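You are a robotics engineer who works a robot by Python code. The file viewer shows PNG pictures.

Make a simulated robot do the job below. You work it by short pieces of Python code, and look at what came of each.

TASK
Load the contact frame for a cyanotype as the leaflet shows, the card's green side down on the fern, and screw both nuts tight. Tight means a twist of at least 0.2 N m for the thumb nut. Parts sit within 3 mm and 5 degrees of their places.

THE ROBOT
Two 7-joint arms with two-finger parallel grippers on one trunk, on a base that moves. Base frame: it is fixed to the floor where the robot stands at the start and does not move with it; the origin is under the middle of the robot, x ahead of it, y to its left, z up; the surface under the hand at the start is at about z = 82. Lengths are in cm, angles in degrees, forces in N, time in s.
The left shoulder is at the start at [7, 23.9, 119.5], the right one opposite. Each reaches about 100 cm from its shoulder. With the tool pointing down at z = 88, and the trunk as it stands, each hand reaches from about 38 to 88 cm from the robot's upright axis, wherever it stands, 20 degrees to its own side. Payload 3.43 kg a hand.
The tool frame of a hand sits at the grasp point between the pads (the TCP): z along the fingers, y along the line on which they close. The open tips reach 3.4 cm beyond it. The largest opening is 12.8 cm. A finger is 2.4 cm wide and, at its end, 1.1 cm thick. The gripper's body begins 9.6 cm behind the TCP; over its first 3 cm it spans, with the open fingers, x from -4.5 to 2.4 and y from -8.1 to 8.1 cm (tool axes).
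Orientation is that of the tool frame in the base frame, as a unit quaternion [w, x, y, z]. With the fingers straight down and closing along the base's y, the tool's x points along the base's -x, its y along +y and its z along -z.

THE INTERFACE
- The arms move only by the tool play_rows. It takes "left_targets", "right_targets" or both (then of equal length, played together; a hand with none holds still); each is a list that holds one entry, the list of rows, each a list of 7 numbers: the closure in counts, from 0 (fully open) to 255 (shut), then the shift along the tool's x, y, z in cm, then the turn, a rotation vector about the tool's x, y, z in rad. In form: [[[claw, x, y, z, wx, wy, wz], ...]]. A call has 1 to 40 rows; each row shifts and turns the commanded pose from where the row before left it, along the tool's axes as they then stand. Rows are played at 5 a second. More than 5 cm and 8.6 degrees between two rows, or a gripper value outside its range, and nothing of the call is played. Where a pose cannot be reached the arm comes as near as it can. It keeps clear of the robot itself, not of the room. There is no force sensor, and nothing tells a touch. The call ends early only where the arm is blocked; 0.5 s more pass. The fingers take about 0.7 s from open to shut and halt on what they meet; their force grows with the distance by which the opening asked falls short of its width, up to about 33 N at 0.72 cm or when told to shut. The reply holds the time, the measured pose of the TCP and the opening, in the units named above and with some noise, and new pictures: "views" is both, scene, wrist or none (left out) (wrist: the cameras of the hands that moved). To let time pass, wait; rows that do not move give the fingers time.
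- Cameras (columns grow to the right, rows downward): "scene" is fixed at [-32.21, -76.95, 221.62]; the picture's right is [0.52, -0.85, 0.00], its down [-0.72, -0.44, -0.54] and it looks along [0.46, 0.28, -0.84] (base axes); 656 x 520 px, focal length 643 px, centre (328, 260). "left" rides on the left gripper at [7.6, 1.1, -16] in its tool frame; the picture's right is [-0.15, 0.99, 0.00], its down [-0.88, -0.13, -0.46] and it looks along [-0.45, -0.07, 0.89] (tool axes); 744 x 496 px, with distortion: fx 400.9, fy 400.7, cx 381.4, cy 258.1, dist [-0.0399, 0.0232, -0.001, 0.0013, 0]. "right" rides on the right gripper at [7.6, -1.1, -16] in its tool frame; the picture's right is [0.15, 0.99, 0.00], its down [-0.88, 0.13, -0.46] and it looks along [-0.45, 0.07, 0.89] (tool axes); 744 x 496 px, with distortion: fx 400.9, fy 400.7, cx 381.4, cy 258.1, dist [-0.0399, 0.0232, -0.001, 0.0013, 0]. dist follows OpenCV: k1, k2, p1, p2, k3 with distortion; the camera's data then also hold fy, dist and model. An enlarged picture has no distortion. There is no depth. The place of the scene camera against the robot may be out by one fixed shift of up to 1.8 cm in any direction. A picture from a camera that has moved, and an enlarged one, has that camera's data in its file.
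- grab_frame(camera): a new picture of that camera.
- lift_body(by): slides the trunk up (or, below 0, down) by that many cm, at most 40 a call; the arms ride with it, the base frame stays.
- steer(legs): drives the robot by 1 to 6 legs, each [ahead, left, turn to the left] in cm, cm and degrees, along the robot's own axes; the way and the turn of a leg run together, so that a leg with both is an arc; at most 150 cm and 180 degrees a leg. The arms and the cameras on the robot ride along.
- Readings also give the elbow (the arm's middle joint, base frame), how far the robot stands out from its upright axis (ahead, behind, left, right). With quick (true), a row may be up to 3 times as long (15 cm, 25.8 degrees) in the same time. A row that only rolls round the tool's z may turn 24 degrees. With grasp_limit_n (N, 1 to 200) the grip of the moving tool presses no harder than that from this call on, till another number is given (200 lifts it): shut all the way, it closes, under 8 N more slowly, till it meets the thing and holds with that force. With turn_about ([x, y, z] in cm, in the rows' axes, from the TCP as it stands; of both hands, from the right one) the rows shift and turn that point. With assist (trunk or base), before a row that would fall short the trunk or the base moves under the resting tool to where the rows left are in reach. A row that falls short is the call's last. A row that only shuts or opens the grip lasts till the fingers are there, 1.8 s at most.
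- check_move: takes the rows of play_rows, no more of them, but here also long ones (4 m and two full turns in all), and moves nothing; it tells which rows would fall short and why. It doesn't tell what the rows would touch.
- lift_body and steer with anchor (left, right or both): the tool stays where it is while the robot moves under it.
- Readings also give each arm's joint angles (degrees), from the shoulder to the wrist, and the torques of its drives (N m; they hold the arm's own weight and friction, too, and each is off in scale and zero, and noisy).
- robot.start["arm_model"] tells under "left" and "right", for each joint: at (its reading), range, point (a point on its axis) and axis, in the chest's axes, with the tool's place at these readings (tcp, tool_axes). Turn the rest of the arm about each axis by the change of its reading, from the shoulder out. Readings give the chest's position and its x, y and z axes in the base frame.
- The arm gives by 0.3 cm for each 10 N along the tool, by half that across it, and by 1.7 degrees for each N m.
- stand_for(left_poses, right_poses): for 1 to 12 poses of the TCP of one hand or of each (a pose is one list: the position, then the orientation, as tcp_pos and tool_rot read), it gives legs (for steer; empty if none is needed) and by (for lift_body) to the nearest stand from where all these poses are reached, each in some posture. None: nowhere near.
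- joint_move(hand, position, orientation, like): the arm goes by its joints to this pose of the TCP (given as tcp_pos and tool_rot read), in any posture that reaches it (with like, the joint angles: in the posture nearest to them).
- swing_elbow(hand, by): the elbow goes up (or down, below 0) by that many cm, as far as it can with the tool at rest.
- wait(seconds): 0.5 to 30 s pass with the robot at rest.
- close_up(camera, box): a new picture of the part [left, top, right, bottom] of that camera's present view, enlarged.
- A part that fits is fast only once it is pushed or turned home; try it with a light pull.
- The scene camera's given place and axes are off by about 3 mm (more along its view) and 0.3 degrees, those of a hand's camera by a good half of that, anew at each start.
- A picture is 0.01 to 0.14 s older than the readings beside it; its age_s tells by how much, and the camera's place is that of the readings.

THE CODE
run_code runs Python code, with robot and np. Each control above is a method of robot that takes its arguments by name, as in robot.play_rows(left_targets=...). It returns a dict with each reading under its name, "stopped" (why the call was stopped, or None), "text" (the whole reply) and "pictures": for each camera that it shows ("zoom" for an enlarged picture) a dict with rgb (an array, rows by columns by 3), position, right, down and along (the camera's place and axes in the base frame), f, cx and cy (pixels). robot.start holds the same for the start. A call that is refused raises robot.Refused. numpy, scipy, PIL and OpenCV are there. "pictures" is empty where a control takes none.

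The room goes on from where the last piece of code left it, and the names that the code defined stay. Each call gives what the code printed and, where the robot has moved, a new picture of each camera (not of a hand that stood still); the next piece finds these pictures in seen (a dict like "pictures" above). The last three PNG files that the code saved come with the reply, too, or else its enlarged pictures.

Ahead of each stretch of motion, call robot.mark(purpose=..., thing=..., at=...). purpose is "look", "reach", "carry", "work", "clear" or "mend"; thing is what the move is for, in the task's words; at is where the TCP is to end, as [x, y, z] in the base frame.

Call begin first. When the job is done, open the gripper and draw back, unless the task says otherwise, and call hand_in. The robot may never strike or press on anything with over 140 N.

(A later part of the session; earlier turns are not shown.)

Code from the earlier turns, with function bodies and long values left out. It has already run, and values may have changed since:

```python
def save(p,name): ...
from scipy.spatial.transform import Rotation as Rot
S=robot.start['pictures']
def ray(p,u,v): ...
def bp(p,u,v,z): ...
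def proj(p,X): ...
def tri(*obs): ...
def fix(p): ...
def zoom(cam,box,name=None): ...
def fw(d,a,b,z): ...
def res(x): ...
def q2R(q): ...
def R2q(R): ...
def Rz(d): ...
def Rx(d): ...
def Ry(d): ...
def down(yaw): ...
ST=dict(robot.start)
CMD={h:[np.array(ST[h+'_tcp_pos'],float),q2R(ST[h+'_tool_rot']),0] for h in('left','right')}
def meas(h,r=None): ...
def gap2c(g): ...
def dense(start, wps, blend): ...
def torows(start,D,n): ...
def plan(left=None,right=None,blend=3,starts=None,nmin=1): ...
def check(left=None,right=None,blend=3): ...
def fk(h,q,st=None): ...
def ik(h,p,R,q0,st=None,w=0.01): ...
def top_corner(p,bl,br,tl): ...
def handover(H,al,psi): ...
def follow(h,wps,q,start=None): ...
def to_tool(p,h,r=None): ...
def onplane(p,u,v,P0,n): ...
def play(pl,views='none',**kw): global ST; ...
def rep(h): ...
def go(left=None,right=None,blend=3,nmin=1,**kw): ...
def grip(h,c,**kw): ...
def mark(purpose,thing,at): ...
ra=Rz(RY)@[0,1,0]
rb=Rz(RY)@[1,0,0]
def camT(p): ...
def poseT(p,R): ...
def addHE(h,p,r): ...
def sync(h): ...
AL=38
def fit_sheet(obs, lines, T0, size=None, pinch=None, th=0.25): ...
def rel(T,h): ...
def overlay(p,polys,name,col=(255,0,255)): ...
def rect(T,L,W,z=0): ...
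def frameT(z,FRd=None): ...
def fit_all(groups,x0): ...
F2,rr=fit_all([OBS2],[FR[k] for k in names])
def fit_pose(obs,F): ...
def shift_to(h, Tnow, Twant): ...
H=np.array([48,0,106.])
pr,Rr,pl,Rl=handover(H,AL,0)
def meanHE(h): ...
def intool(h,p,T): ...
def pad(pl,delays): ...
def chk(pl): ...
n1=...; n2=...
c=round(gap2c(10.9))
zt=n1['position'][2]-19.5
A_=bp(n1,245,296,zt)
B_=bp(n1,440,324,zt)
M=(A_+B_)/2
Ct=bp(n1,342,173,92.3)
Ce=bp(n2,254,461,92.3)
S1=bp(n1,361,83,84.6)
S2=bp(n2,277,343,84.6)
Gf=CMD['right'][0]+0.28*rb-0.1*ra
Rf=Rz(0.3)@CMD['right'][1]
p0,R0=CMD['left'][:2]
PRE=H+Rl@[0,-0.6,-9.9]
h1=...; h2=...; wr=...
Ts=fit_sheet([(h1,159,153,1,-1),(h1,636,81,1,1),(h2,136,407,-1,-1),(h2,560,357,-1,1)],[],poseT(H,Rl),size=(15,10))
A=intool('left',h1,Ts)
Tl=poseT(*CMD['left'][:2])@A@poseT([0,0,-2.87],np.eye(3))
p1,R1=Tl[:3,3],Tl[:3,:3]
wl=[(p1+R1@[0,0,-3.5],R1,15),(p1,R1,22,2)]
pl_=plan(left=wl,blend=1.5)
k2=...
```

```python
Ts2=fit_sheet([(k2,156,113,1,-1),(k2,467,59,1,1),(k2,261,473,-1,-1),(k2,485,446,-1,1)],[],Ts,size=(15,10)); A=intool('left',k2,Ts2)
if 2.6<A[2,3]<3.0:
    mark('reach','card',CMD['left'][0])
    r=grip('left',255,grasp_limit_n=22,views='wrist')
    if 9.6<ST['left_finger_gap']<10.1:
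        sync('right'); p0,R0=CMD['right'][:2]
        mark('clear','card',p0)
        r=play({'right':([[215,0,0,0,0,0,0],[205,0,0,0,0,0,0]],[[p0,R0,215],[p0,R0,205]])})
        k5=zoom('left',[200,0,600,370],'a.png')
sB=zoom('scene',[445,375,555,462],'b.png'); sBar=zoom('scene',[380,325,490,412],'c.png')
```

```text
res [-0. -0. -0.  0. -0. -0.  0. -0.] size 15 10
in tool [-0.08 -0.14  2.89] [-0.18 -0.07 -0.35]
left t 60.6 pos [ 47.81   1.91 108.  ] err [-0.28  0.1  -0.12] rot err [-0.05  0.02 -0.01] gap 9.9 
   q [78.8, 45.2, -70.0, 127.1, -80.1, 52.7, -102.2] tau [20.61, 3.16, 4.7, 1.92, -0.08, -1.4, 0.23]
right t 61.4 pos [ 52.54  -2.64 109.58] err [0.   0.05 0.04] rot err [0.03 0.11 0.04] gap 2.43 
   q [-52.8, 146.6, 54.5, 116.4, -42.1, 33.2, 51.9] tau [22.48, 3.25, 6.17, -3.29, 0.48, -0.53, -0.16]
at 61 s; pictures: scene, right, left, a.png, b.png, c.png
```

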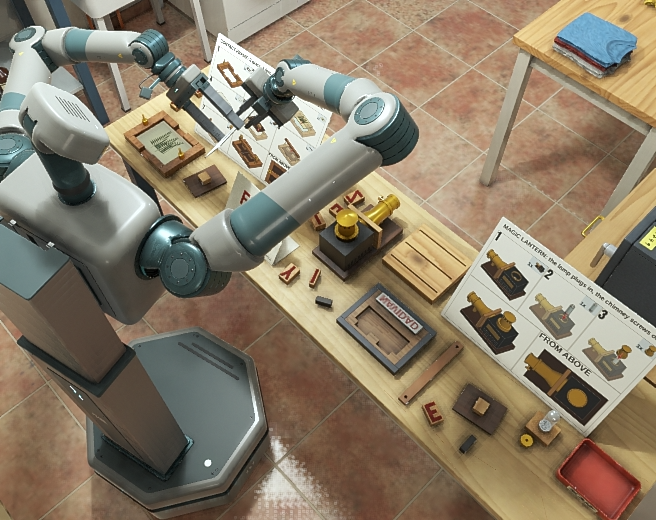

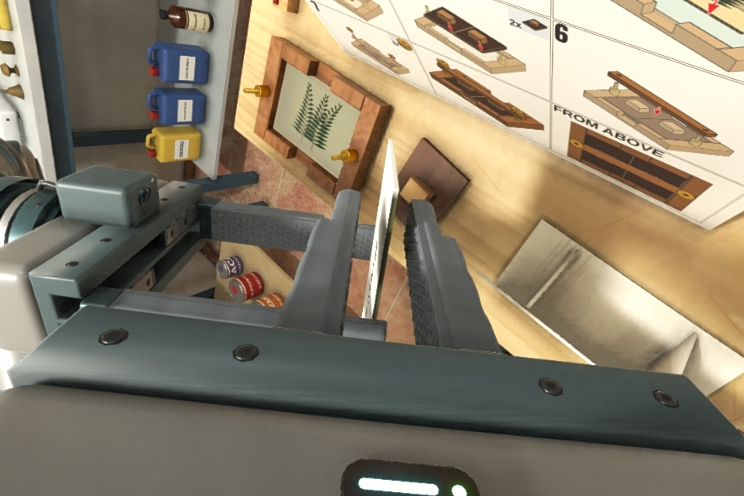

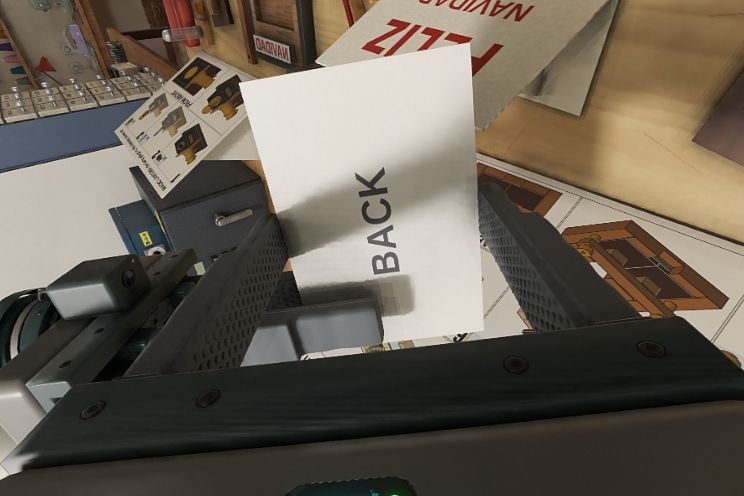

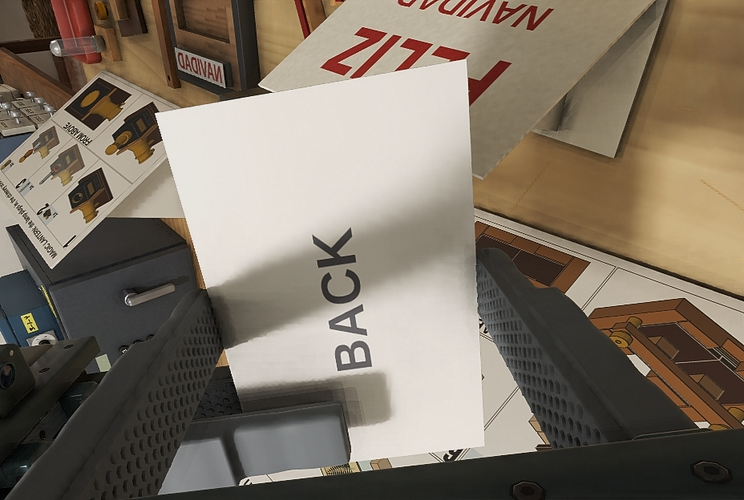

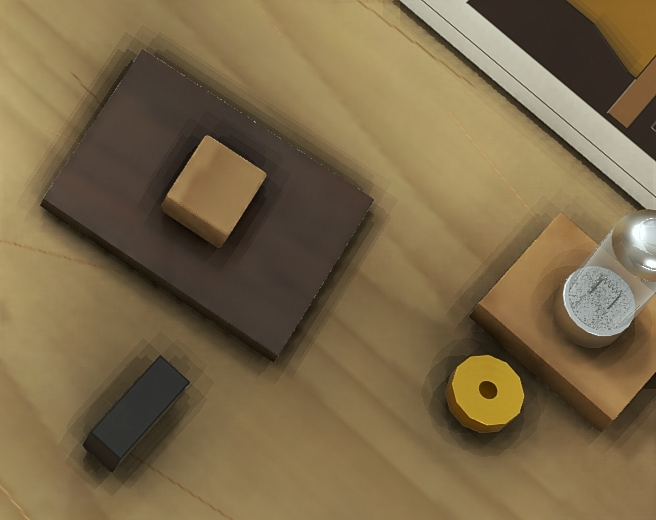

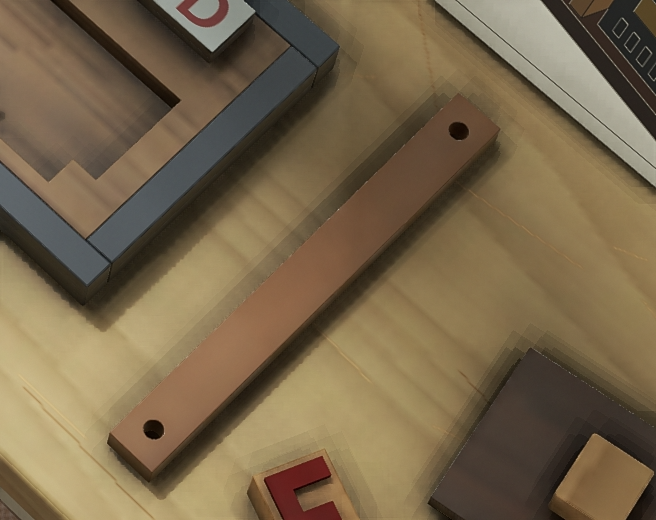

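```python
Ts3=fit_sheet([(k5,155,113,1,-1),(k5,467,59,1,1),(k5,484,446,-1,1)],[(k5,240,404,-1)],Ts2,size=(15,10)); A=intool('left',k5,Ts3); SC=np.linalg.inv(camT(k5))@Ts3; Acard=A
def yawof(v): return np.degrees(np.arctan2(v[1],v[0]))
C=np.array([bp(sB,*uv,82.9) for uv in[(141,49),(375,201),(278,354),(42,200)]]);print(C,C.mean(0),[ (round(np.linalg.norm(C[i]-C[i-1]),2),round(yawof(C[i]-C[i-1]),1)) for i in range(4)])
B2=C.mean(0)
for z in(84.4,84.9,85.4): K=np.array([bp(sB,*uv,z) for uv in[(207,133),(268,173),(228,233),(167,194)]]);print(z,K.mean(0),np.linalg.norm(K[0]-K[1]),np.linalg.norm(K[2]-K[1]))
NUT1=bp(sB,488,390,83.3);print('nut',NUT1,np.linalg.norm(bp(sB,452,390,83.3)-bp(sB,524,390,83.3)),'block',bp(sB,478,304,84),bp(sB,612,419,84),'lamp',bp(sB,598,299,85.5))
b1,b2=bp(sBar,153,429,83.1),bp(sBar,458,130,83.1);print('bar',b1,b2,(b1+b2)/2,np.linalg.norm(b1-b2),yawof(b2-b1),np.linalg.norm(bp(sBar,110,433,83.1)-bp(sBar,153,473,83.1)))
BAR=(b1+b2)/2
sync('right');sync('left')
p0,R0=CMD['right'][:2]
for yaw in(-90,-180):
    print('yaw',yaw)
    w=[(p0+R0@[0,0,-9],R0),(np.array([40,-35,116.]),down(-150)),(np.array([26,-72,106.]),down(yaw-2)),(B2+[0,0,4],down(yaw-2))]
    Q,e,ps=follow('right',w,ST['right_joint angles']);print(Q[-1],round(e,2))
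    for y2 in(-105.5,-15.5,-195.5):
        if (yaw==-90) == (y2==-105.5): continue
        w2=[(B2+[0,0,20],None),(np.array([33,-40,110.]),down((yaw+y2)/2)),(np.array([42,0,108.]),down(y2)),(np.array([50,25.4,97.]),down(y2)),(np.array([50,25.4,87.5]),None)]
        Q2,e,_=follow('right',w2,Q[-1],ps);print('  ',y2,Q2[-1],round(e,2),fk('right',Q2[-1])[2][3])
```

```text
res [-0.1 -0.1 -0.   0.2  0.1 -0.   0.1] size 15 10
in tool [-0.07 -0.17  2.86] [-0.18  0.21 -0.26]
[[ 29.98 -76.13  82.9 ]
 [ 29.05 -86.06  82.9 ]
 [ 21.86 -85.31  82.9 ]
 [ 22.64 -75.49  82.9 ]] [ 25.88 -80.75  82.9 ] [(np.float64(7.37), np.float64(-5.0)), (np.float64(9.97), np.float64(-95.4)), (np.float64(7.23), np.float64(174.0)), (np.float64(9.85), np.float64(85.4))]
84.4 [ 25.98 -80.75  84.4 ] 2.5678009627302996 2.885135051178531
84.9 [ 25.77 -80.74  84.9 ] 2.558373688471049 2.874542735108419
85.4 [ 25.55 -80.73  85.4 ] 2.548946414211828 2.863950419038296
nut [ 24.42 -92.28  83.3 ] 2.5951126610879016 block [ 26.89 -90.7   84.  ] [ 25.46 -96.38  84.  ] lamp [ 28.65 -94.17  85.5 ]
bar [ 19.59 -65.49  83.1 ] [ 36.68 -69.99  83.1 ] [ 28.13 -67.74  83.1 ] 17.66993065875811 -14.775452986473335 2.166442049966372
yaw -90
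[  52.71  107.26  -83.38   86.18  -76.04   61.98 -111.96] 0.0
   -15.5 [  76.74  -16.94  -86.96   72.49 -104.22   92.6   -75.75] 0.25 [ 46.11  -8.19 110.37]
   -195.5 [-64.   145.    60.23 130.83 -87.17  36.88 107.28] 35.47 [ 40.82 -46.01 134.08]
yaw -180
[ 47.63 107.47 -80.55  86.16 -74.1   60.14 -22.54] 0.0
   -105.5 [-64.   145.    60.24 130.83 -87.17  36.87  17.28] 35.48 [ 40.82 -46.01 134.08]
at 61 s; pictures: none, as the robot has not moved
```

```python
def chk_long(h,wps,start=None):
    p,R=(start or CMD[h])[:2];rows=[]
    for w in wps:
        p1=np.array(w[0],float);R1=R if w[1] is None else w[1]
        rows.append([200]+[float(x) for x in R.T@(p1-p)]+[float(x) for x in Rot.from_matrix(R.T@R1).as_rotvec()]);p,R=p1,R1
    r=robot.check_move(**{h+'_targets':[rows]});print(r['text']);return r
for yaw,y2 in((-95,-15.5),(-185,-105.5),(-5,-105.5)):
    w=[(p0+R0@[0,0,-9],R0),(np.array([40,-35,116.]),down(-150)),(np.array([26,-72,106.]),down(yaw if yaw<-50 else -40)),(B2+[0,0,4],down(yaw)),(B2+[0,0,20],None),(np.array([33,-40,110.]),down((yaw+y2)/2)),(np.array([42,0,108.]),down(y2)),(np.array([50,25.4,97.]),down(y2)),(np.array([50,25.4,87.5]),None)]
    print(yaw,y2); r=chk_long('right',w)
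print({k:v for k,v in r.items() if k not in('pictures','text')})
ps=[list(map(float,np.r_[p,R2q(down(y))])) for p,y in[(B2+[0,0,4],-95),([50,25.4,87.5],-15.5),([51,29,89],-105.5),([24.4,-92.3,86],-100)]]
print(robot.stand_for(right_poses=ps)['text'])
```

```text
-95 -15.5
right hand would fall short: row 3, 7, 8, 9 (row 3: joint 1, 6 at its end (1 is at the shoulder); short by 18.4 cm and 24.0 degrees; no clear posture reaches the last pose from here; it does with the base 10.0 cm ahead and 0.0 to the left; it does with the tool turned by [26.0, 15.0, 0.0] degrees about the base axes; with assist the robot looks for a place from which the rows are in reach)
-185 -105.5
right hand would fall short: row 3, 7, 8, 9 (row 3: joint 1, 6 at its end (1 is at the shoulder); short by 18.4 cm and 16.0 degrees; no clear posture reaches the last pose from here; it does with the base -7.1 cm ahead and 7.1 to the left; it does with the tool turned by [26.0, 15.0, 0.0] degrees about the base axes; with assist the robot looks for a place from which the rows are in reach)
-5 -105.5
right hand would fall short: row 3, 4, 5, 6, 7, 8, 9 (row 3: joint 1, 6 at its end (1 is at the shoulder); short by 19.9 cm and 54.0 degrees; no clear posture reaches the last pose from here; it does with the base -7.1 cm ahead and 7.1 to the left; it does with the tool turned by [26.0, 15.0, 0.0] degrees about the base axes; with assist the robot looks for a place from which the rows are in reach)
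{'stopped': None, 'right hand would fall short': 'row 3, 4, 5, 6, 7, 8, 9 (row 3: joint 1, 6 at its end (1 is at the shoulder); short by 19.9 cm and 54.0 degrees; no clear posture reaches the last pose from here; it does with the base -7.1 cm ahead and 7.1 to the left; it does with the tool turned by [26.0, 15.0, 0.0] degrees about the base axes; with assist the robot looks for a place from which the rows are in reach)'}
legs: [[0.0, -7.5, 0.0], [0.0, 0.0, 30.0]]
by: 0.0
at 61 s; pictures: scene
```

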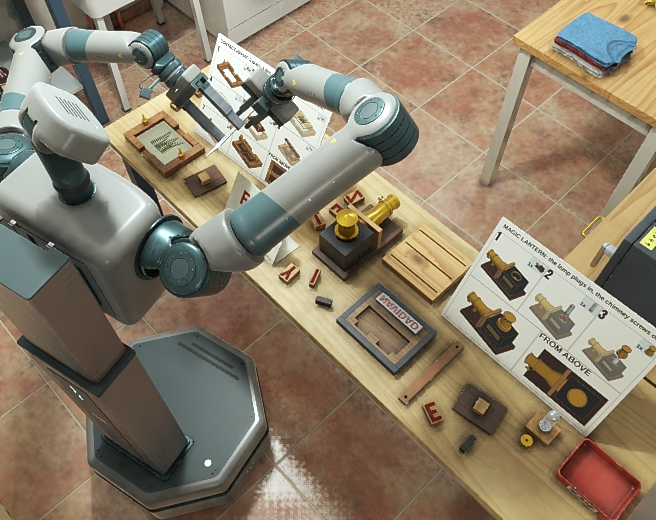

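```python
def test(h,w):
    pl=plan(**{h:w}); n=len(pl[h][0])
    if n>40: pl={h:torows(CMD[h],dense(CMD[h],w,3),40)}
    r=robot.check_move(**{h+'_targets':[pl[h][0]]}); print(n,r['text'][:230]); return 'every row' in r['text']
hb=B2+[0,0,12]
for mid in [[(np.array([45,-35,116.]),down(-150)),(np.array([38,-62,116.]),down(-150))],
            [(np.array([35,-35,116.]),down(-150)),(np.array([28,-60,112.]),down(-150))],
            [(np.array([50,-35,116.]),down(-150)),(np.array([45,-70,118.]),down(-150)),(np.array([30,-80,112.]),down(-170))],
            [(np.array([35,-30,114.]),down(-150)),(np.array([25,-50,100.]),down(-150))],
            [(np.array([45,-30,116.]),down(-150)),(np.array([40,-52,108.]),down(-150)),(np.array([33,-62,98.]),down(-150))]]:
    for yaw in(-95,-185):
        test('right',[(p0+R0@[0,0,-9],R0)]+mid+[(hb,down(yaw)),(B2+[0,0,4],None)])
```

```text
27 every row is in reach
27 every row is in reach
27 right hand would fall short: row 14 (row 14: joint 6 at its end (1 is at the shoulder); short by 1.9 cm and 0.0 degrees; another posture of the arm reaches the last pose; with assist the robot looks for a place from which the rows
27 right hand would fall short: row 14 (row 14: joint 6 at its end (1 is at the shoulder); short by 0.4 cm and 0.0 degrees; another posture of the arm reaches the last pose; with assist the robot looks for a place from which the rows
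35 every row is in reach
30 every row is in reach
26 right hand would fall short: row 12, 13, 14 (row 12: joint 4 at its end (1 is at the shoulder); short by 2.2 cm and 0.0 degrees; another posture of the arm reaches the last pose; with assist the robot looks for a place from which 
26 right hand would fall short: row 12, 13, 14 (row 12: joint 4 at its end (1 is at the shoulder); short by 2.2 cm and 0.0 degrees; another posture of the arm reaches the last pose; with assist the robot looks for a place from which 
29 every row is in reach
27 every row is in reach
at 61 s; pictures: scene
```

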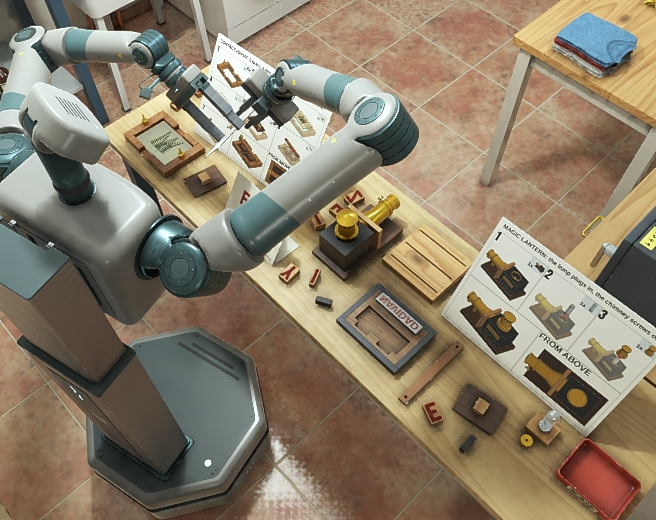

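```python
FN=dict(F2); FN.update(x=51.2,y=28.95,yaw=-15.5,z0=82.2)
Th=frameT(85.5,FN)@np.linalg.inv(Acard); ph,Rh=Th[:3,3],Th[:3,:3]
p0,R0=CMD['right'][:2]; pl0,Rl0=CMD['left'][:2]
hb=np.array([B2[0],B2[1],93.5])
wr=[(p0+R0@[0,0,-9],R0,200),(np.array([45,-35,116.]),down(-170),180),(np.array([38,-62,115.]),down(-175),160),(hb+[0,0,6],down(-185),150),(hb,down(-185),150)]
wl=[(pl0+[0,3,-1],Rl0,255,3),(np.array([49.5,22,103.]),Rx(-12)@down(50),255),(ph+[0,0,7],Rh,255,3.5),(ph,Rh,255,2)]
pl_=pad({**plan(right=wr),**plan(left=wl)},{'left':3})
if chk(pl_):
    mark('carry','card',ph)
    r=play(pl_,views='wrist')
    m1=zoom('left',[170,0,530,220],'a.png'); m2=zoom('left',[250,190,530,378],'b.png'); n1=zoom('right',[230,90,550,330],'c.png')
```

```text
25 every row is in reach
right t 68.9 pos [ 25.84 -81.11  93.45] err [-0.04 -0.36 -0.05] rot err [-0.12 -0.22  0.07] gap 5.29 
   q [46.8, 111.9, -72.2, 88.0, -73.2, 67.7, -19.8] tau [1.1, 24.72, 6.24, -2.33, 0.23, -0.03, -0.13]
left t 68.9 pos [51.25 28.54 88.05] err [ 0.24 -0.38 -0.31] rot err [-0.02  0.05  0.23] gap 9.9 
   q [83.7, 55.6, -94.1, 119.5, -97.9, 83.6, -41.0] tau [20.59, 3.1, 5.08, 2.65, -0.03, -0.05, 0.17]
at 69 s; pictures: scene, right, left, a.png, b.png, c.png
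```

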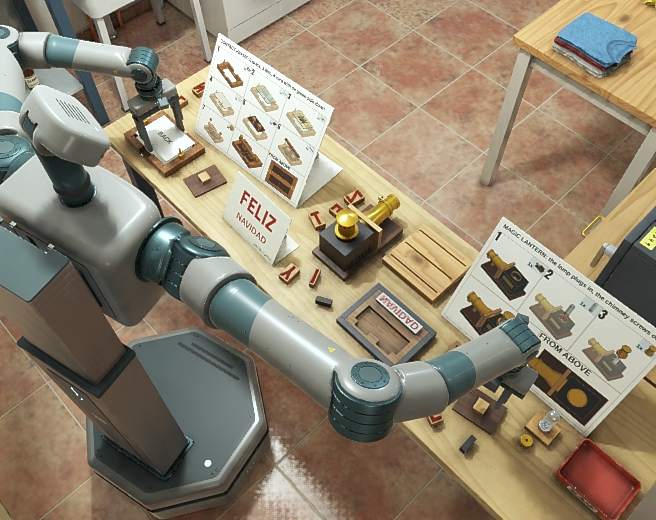

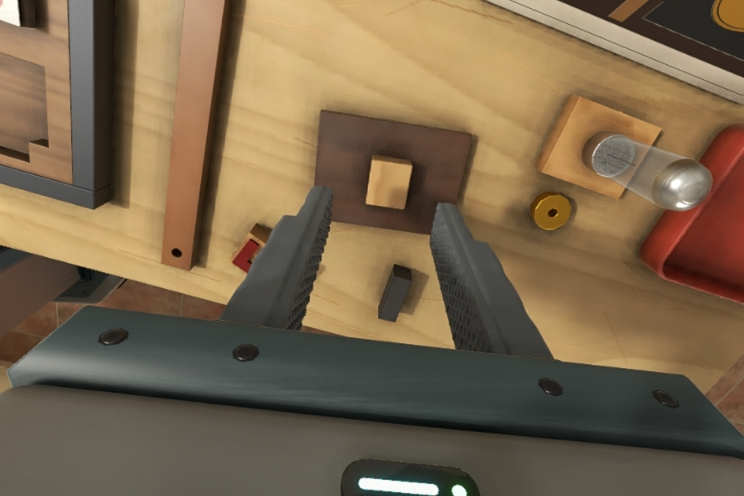

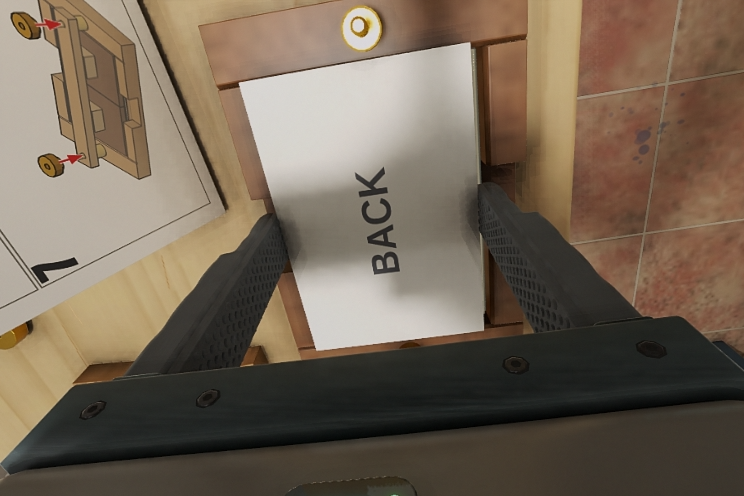

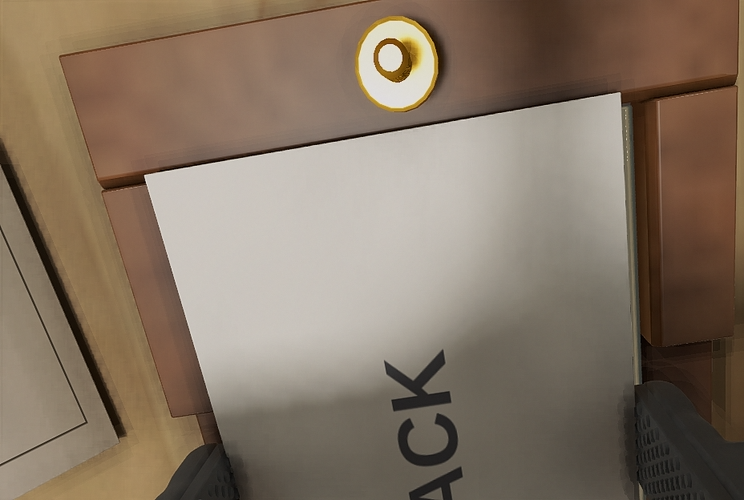

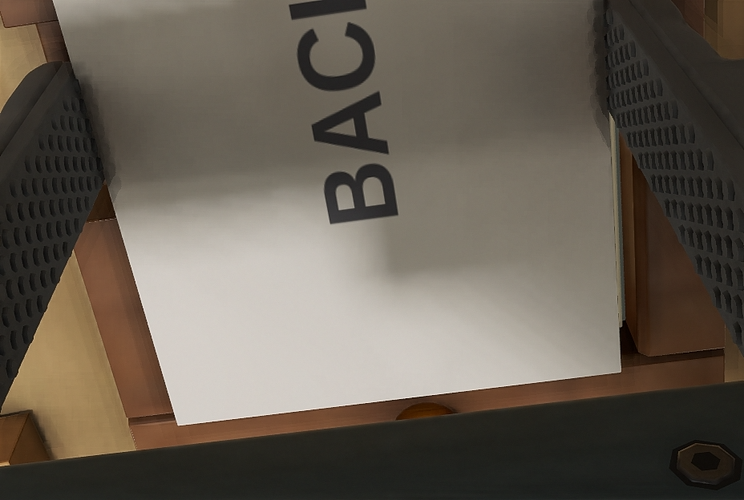

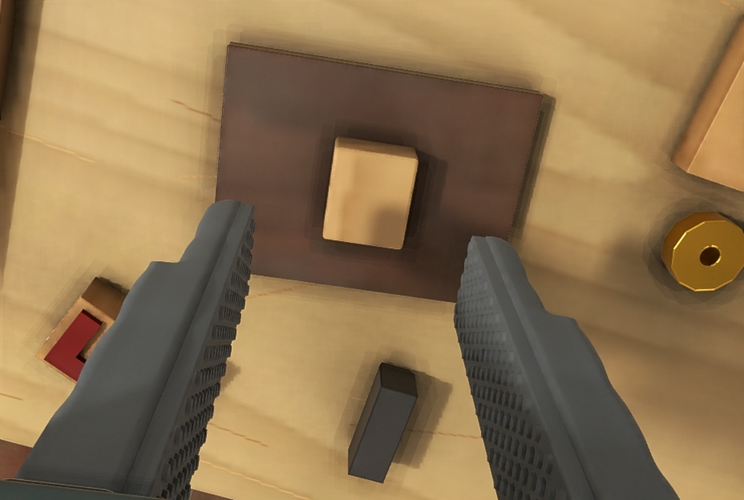

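```python
addHE('left',m1,ST); addHE('right',n1,ST); stB=ST; nB=n1; nBfull=seen['right']
OBS5=[(m1,60,56,'-La,Lb,h'),(m1,102,190,'-Pa,Lb,h'),(m1,737,86,'-Pa,-Lb,h'),(m1,172,417,'-N,Lb,h'),(m1,734,337,'-N,-Lb,h'),(m1,390,56,'-Sa,0,hs'),(m1,397,63,'-Sa,0,hc'),(m2,128,419,'Pa,Lb,h'),(m2,724,348,'Pa,-Lb,h'),(m2,73,222,'N,Lb,h')]
FL2=fit_pose(OBS5,F2)
Tg=fit_sheet([(m1,144,175,1,-1),(m1,620,93,1,1),(m2,177,425,-1,-1),(m2,621,372,-1,1)],[],camT(m1)@SC,size=(15,10)); A=intool('left',m1,Tg)
D=np.linalg.inv(frameT(FL2['z0'],FL2))@Tg; print('in frame',D[:3,3],np.degrees(Rot.from_matrix(D[:3,:3]).as_rotvec()))
```

```text
pose [ 50.84  29.13 -15.35  82.26] res mm [ 0.2 -0.   0.1 -0.2 -0.1 -0.7  0.6  0.7 -0.3  0.2  0.3  0.1  0.1  0.2  0.2 -0.   0.2 -0.1 -1.3 -0.2]
res [ 0.   0.1  0.  -0.2  0.1  0.1 -0.2  0.1] size 15 10
in tool [-0.08 -0.15  2.85] [-0.27  0.15 -0.35]
in frame [ 0.27 -0.62 -3.04] [-0.3   0.12 -0.27]
at 69 s; pictures: none, as the robot has not moved
```

```python
sync('left')
p1,R1=shift_to('left',Tg,frameT(FL2['z0']+1.5,FL2))
print(p1-CMD['left'][0])
mark('carry','card',p1)
r=go(left=[(p1+[0,0,1.45],R1,255,0.4),(p1+[0,0,0.9],R1,255,0.25),(p1,R1,255,0.45)],blend=0.1,views='wrist')
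m1=zoom('left',[150,0,560,370],'a.png'); m2=zoom('scene',[115,95,215,190],'b.png')
```

```text
[-0.55  0.43 -1.54]
left t 70.4 pos [50.74 29.05 86.84] err [0.04 0.08 0.33] rot err [ 0.04 -0.14  0.18] gap 9.9 
   q [82.2, 56.6, -94.6, 120.5, -100.2, 82.4, -41.1] tau [17.32, 4.13, 3.68, 2.8, 0.23, 0.7, 0.1]
at 70 s; pictures: scene, left, a.png, b.png
```

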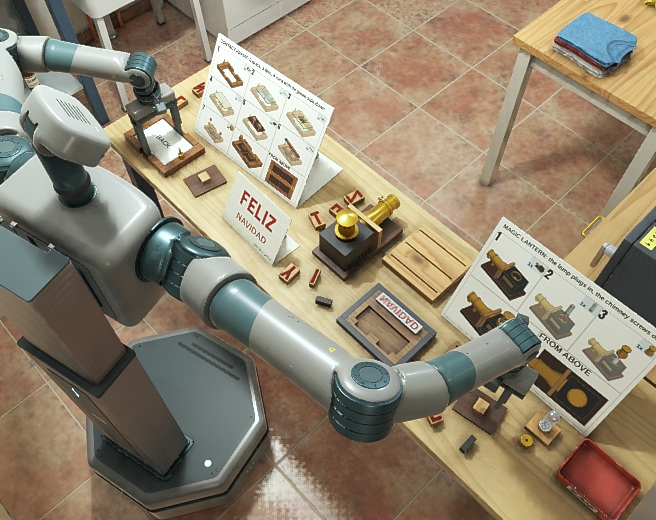

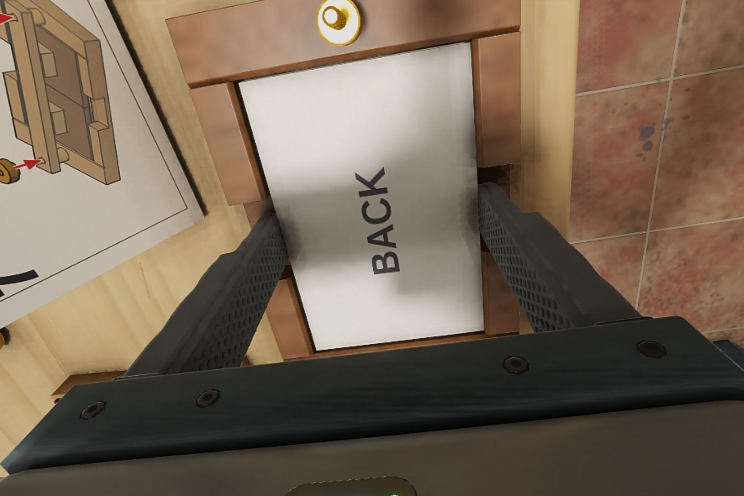

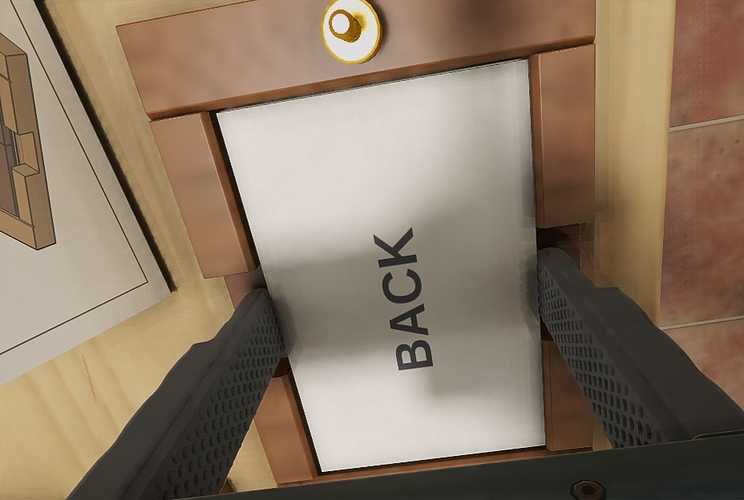

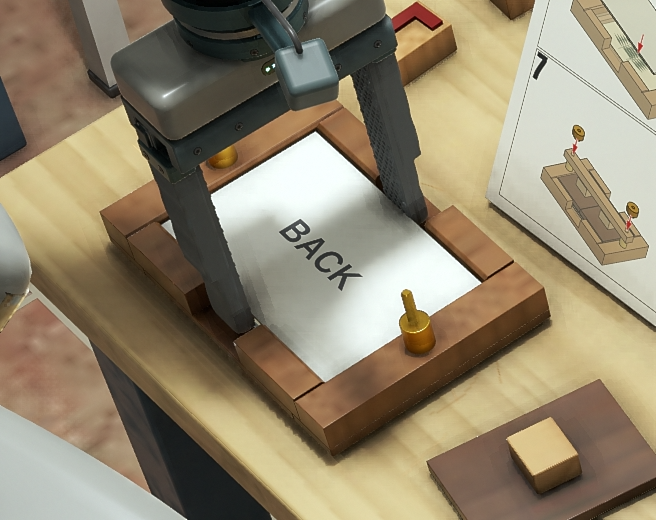

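```python
OBS6=[(m1,116,26,'-La,Lb,h'),(m1,149,121,'-Pa,Lb,h'),(m1,595,44,'-Pa,-Lb,h'),(m1,203,279,'-N,Lb,h'),(m1,594,221,'-N,-Lb,h'),(m1,341,21,'-Sa,0,hs'),(m1,352,28,'-Sa,0,hc'),(m1,277,484,'Pa,Lb,h')]
FL3=fit_pose(OBS6,F2)
Tg=fit_sheet([(m1,216,113,1,-1),(m1,527,59,1,1),(m1,321,473,-1,-1),(m1,545,446,-1,1)],[],camT(m1)@SC,size=(15,10)); A=intool('left',m1,Tg)
D=np.linalg.inv(frameT(FL3['z0'],FL3))@Tg; print('in frame',D[:3,3],np.degrees(Rot.from_matrix(D[:3,:3]).as_rotvec()))
m3=zoom('left',[200,50,330,140],'a.png'); m4=zoom('left',[400,10,530,100],'b.png'); m5=zoom('scene',[130,135,180,175],'c.png')
```

```text
pose [ 50.88  29.07 -15.54  82.21] res mm [ 0.1 -0.2  0.  -0.5 -0.  -0.7  0.8  0.4 -0.   0.4 -0.   0.4 -0.5  0.3 -0.3  0.1]
res [-0.  -0.1 -0.   0.1  0.1 -0.   0.   0. ] size 15 10
in tool [-0.07 -0.17  2.83] [-0.15 -0.08 -0.32]
in frame [-0.04  0.04 -1.73] [ 0.31 -0.34  0.03]
at 70 s; pictures: a.png, b.png, c.png
```

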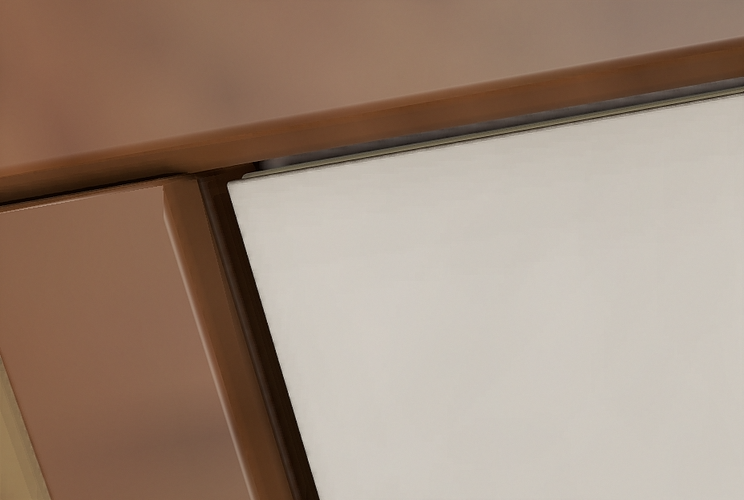

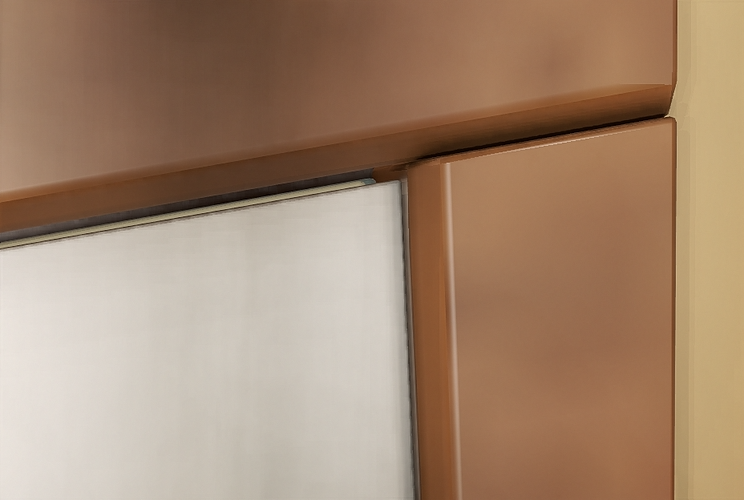

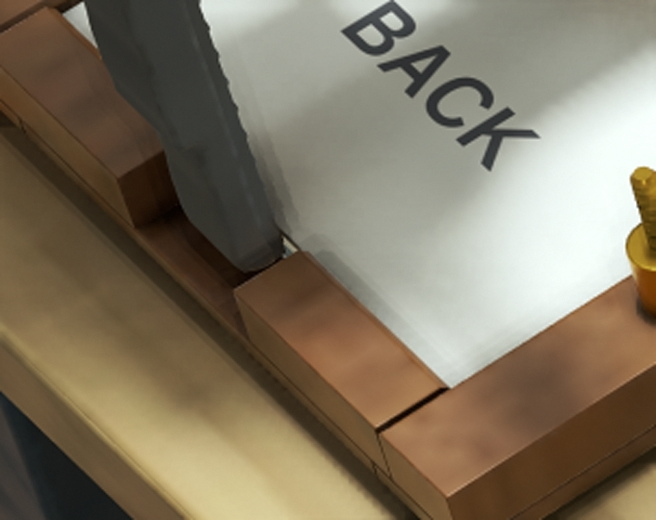

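```python
p0,R0=CMD['left'][:2]
mark('clear','card',p0+[0,0,0.22])
c=round(gap2c(10.9))
r=play({'left':([[c,0,0,-0.22,0,0,0],[c,0,0,0,0,0,0]],[[p0+[0,0,0.22],R0,c]]*2)},views='wrist')
m1=zoom('left',[150,0,560,370],'a.png'); s1=zoom('scene',[160,140,250,212],'b.png')
C=np.array([bp(S['left'],*uv,82.9) for uv in[(411,0),(489,26),(448,126),(383,103)]]);print(C,C.mean(0),[ (round(np.linalg.norm(C[i]-C[i-1]),2),round(yawof(C[i]-C[i-1]),1)) for i in range(4)])
print(bp(S['left'],434,66,84.7))
```

```text
left t 71.0 pos [50.72 29.15 86.74] err [0.02 0.18 0.01] rot err [0.06 0.02 0.19] gap 10.91 
   q [82.1, 56.6, -94.5, 120.6, -100.2, 82.5, -41.0] tau [20.21, 2.73, 4.87, 2.37, -0.08, 0.0, 0.18]
[[40.31  9.36 82.9 ]
 [43.55 16.66 82.9 ]
 [52.43 12.02 82.9 ]
 [49.11  5.41 82.9 ]] [46.35 10.86 82.9 ] [(np.float64(9.64), np.float64(155.9)), (np.float64(7.98), np.float64(66.1)), (np.float64(10.02), np.float64(-27.6)), (np.float64(7.39), np.float64(-116.7))]
[46.26 10.82 84.7 ]
at 71 s; pictures: scene, left, a.png, b.png
```

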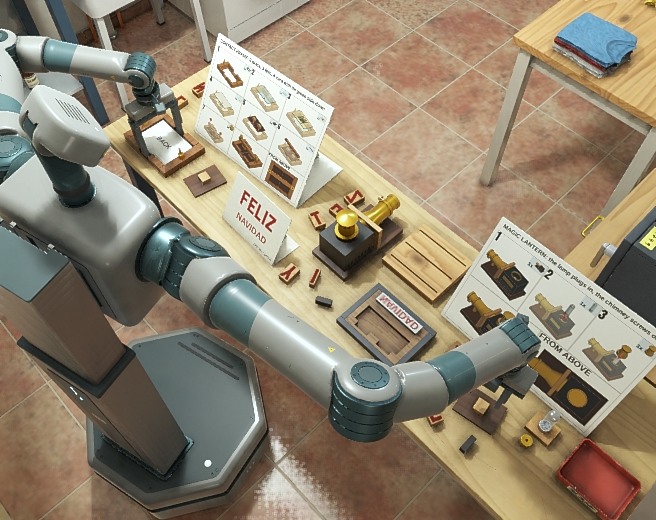

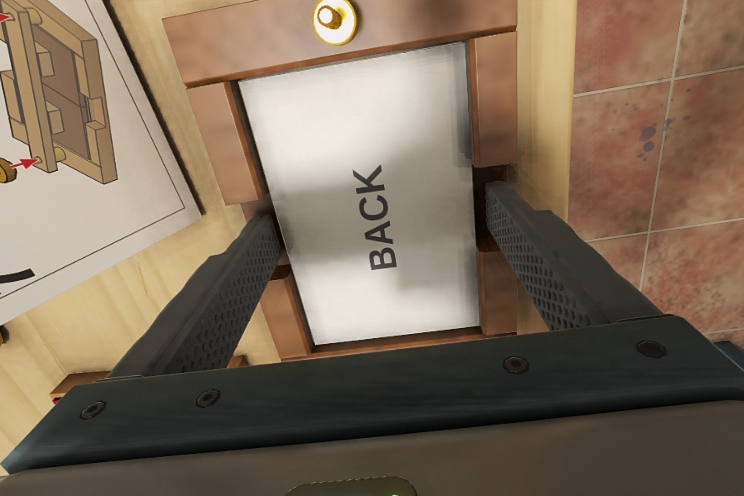

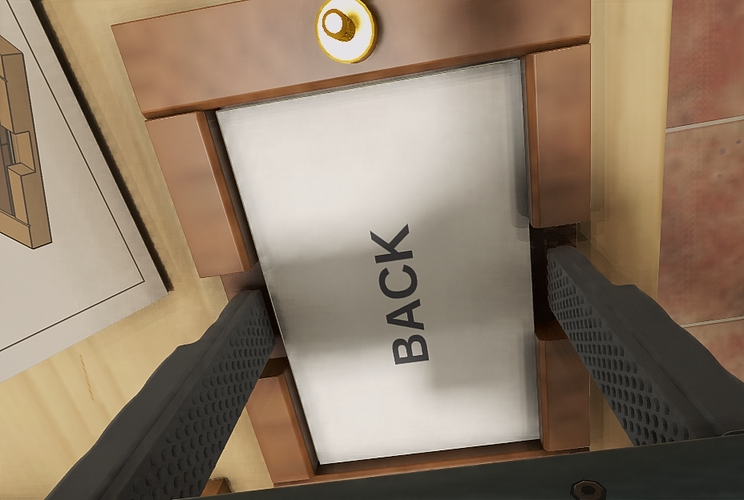

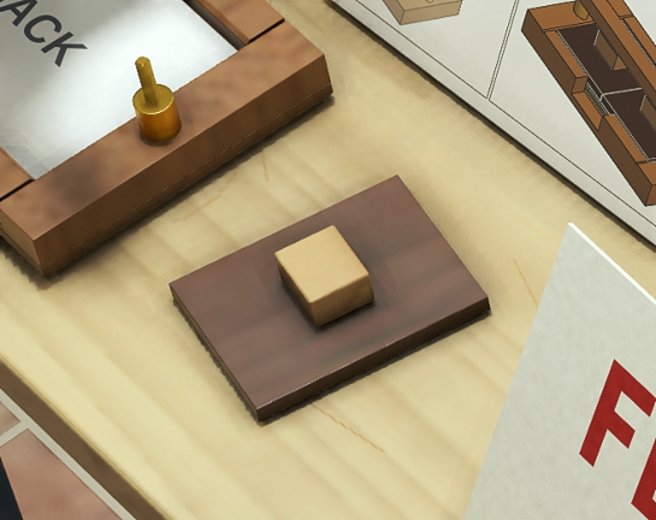

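```python
OBS7=[(m1,111,25,'-La,Lb,h'),(m1,145,120,'-Pa,Lb,h'),(m1,591,43,'-Pa,-Lb,h'),(m1,199,278,'-N,Lb,h'),(m1,590,221,'-N,-Lb,h'),(m1,335,20,'-Sa,0,hs'),(m1,346,27,'-Sa,0,hc'),(m1,273,483,'Pa,Lb,h')]
FL3=fit_pose(OBS7,F2)
Tg=fit_sheet([(m1,216,111,1,-1),(m1,518,60,1,1),(m1,319,464,-1,-1),(m1,540,439,-1,1)],[],camT(m1)@SC,size=(15,10))
D=np.linalg.inv(frameT(FL3['z0'],FL3))@Tg; print('in frame',D[:3,3],np.degrees(Rot.from_matrix(D[:3,:3]).as_rotvec()))
m3=zoom('left',[200,50,330,140],'a.png'); m4=zoom('left',[400,10,530,100],'b.png'); m5=zoom('scene',[115,95,215,190],'c.png')
C=np.array([bp(s1,*uv,82.85) for uv in[(170,285),(398,175),(488,296),(258,409)]]);print(C,C.mean(0),[ (round(np.linalg.norm(C[i]-C[i-1]),2),round(yawof(C[i]-C[i-1]),1)) for i in range(4)])
print(tri((s1,322,264),(S['left'],434,66)))
```

```text
pose [ 50.81  28.91 -15.58  82.31] res mm [ 0.1 -0.4 -0.2 -0.6 -0.2 -0.5  0.8  0.4 -0.1  0.3 -0.   0.4 -0.2  0.3 -0.1  0.2]
res [ 0.2  0.5  0.2 -0.7  0.3  0.2 -0.8  0.2] size 15 10
in frame [-0.05  0.01 -1.2 ] [-0.43 -0.43 -0.11]
[[43.34 16.24 82.85]
 [52.33 12.12 82.85]
 [49.24  5.53 82.85]
 [40.32  9.67 82.85]] [46.31 10.89 82.85] [(np.float64(7.24), np.float64(65.3)), (np.float64(9.89), np.float64(-24.7)), (np.float64(7.27), np.float64(-115.1)), (np.float64(9.84), np.float64(155.1))]
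(array([46.27, 10.86, 84.46]), [0.01, 0.01])
at 71 s; pictures: a.png, b.png, c.png
```

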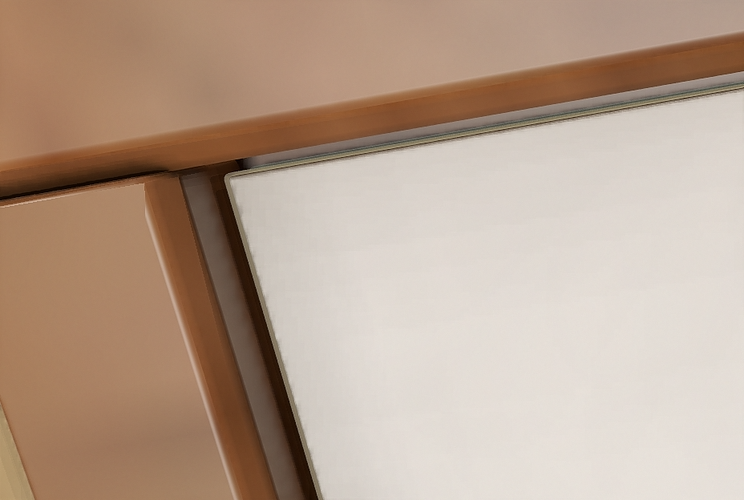

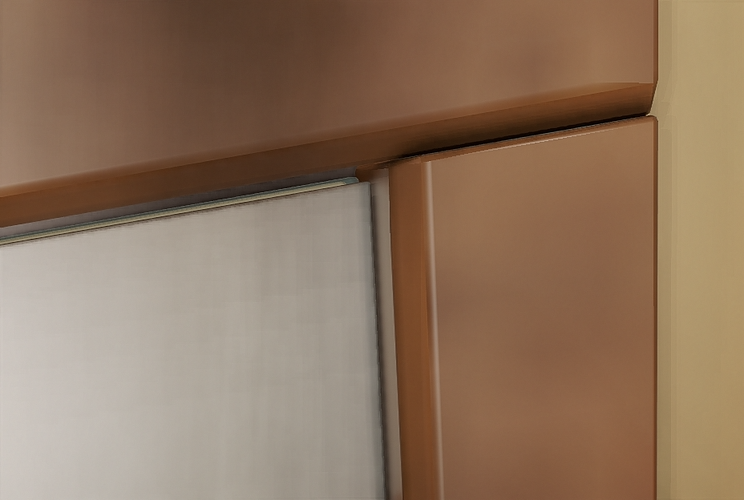

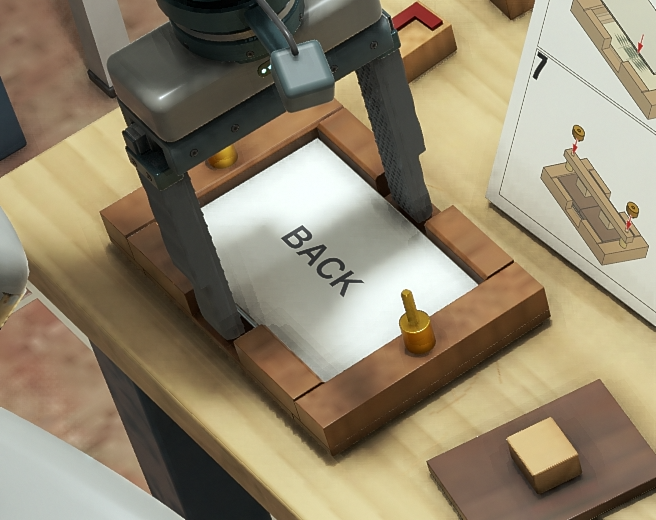

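```python
K=np.array([bp(nB,*uv,84.5) for uv in[(337,143),(418,157),(403,249),(322,238)]]);print(K.mean(0),[ (round(np.linalg.norm(K[i]-K[i-1]),2),round(yawof(K[i]-K[i-1]),1)) for i in range(4)])
print(tri((nB,370,197),(sB,217,183)))
E=[bp(nB,*uv,82.85) for uv in[(229,45),(543,94),(253,274),(455,301)]];print(E,np.linalg.norm(E[1]-E[0]),yawof(E[1]-E[0]),yawof(E[3]-E[2]))
KB2=K.mean(0); y2=(yawof(E[1]-E[0])+yawof(E[3]-E[2]))/2-90
sync('left');sync('right')
# TCP as the camera sees it
Tc=camT(nB)@np.linalg.inv(meanHE('right')); print('tcp by cam',Tc[:3,3],CMD['right'][0],meanHE('right')[:3,3])
gr=np.array([KB2[0],KB2[1],86.65]); gl=np.array([46.28,10.87,86.65])
p0,R0=CMD['left'][:2]
wl=[(p0+[0,0,2.5],R0,None,2),(p0+[0,0,8],R0,60),(gl+[0,1,8],down(65.2),150),(gl+[0,0,3],down(65.2),160),(gl,down(65.2),165,2)]
wr=[(gr+[0,0,3],down(y2),160,2),(gr,down(y2),165,2)]
pl_=plan(left=wl,right=wr,blend=2); print(y2); ok=chk(pl_)
```

```text
[ 26.12 -81.49  84.5 ] [(np.float64(3.03), np.float64(-6.0)), (np.float64(2.48), np.float64(-96.3)), (np.float64(2.96), np.float64(176.2)), (np.float64(2.6), np.float64(85.3))]
(array([ 26.07, -81.12,  84.22]), [0.38, 0.38])
[array([ 30.13, -76.95,  82.85]), array([ 29.28, -86.7 ,  82.85]), array([ 22.72, -77.73,  82.85]), array([ 22.14, -84.78,  82.85])] 9.786748254760225 -94.9718723686034 -94.7647198365275
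tcp by cam [ 25.79 -81.11  93.48] [ 25.85 -81.11  93.45] [  7.62  -1.24 -15.92]
-184.86829610256547
11 every row is in reach
at 71 s; pictures: scene
```

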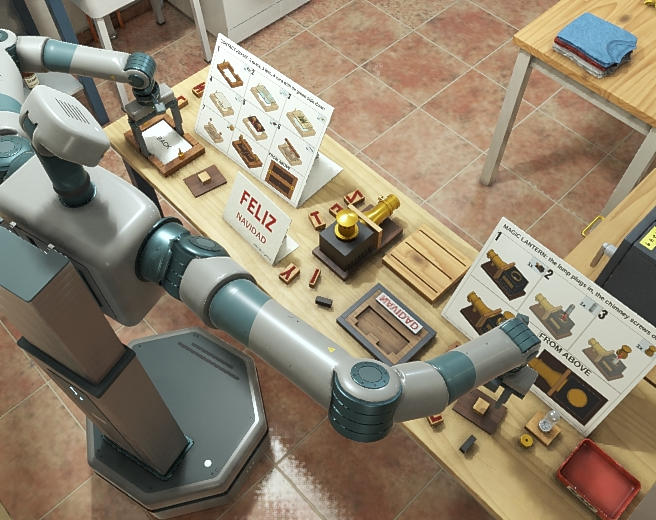

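```python
mark('reach','back boards',gl)
r=play(pl_,views='wrist')
b1=zoom('left',[220,60,540,340],'a.png'); b2=zoom('right',[220,60,540,340],'b.png'); b3=zoom('scene',[160,130,250,212],'c.png')
```

```text
left t 73.8 pos [46.16 10.7  86.56] err [-0.12 -0.17 -0.09] rot err [0.03 0.16 0.15] gap 4.51 
   q [81.9, 33.0, -95.4, 125.0, -101.2, 85.9, -21.9] tau [22.93, 2.51, 4.71, 2.61, -0.06, -0.25, 0.21]
right t 73.8 pos [ 26.26 -81.17  86.67] err [0.14 0.32 0.02] rot err [ 0.11 -0.    0.05] gap 4.64 
   q [46.5, 107.6, -79.0, 86.0, -73.8, 60.5, -19.7] tau [1.87, 24.45, 5.94, -2.62, 0.01, -0.14, -0.03]
at 74 s; pictures: scene, right, left, a.png, b.png, c.png
```

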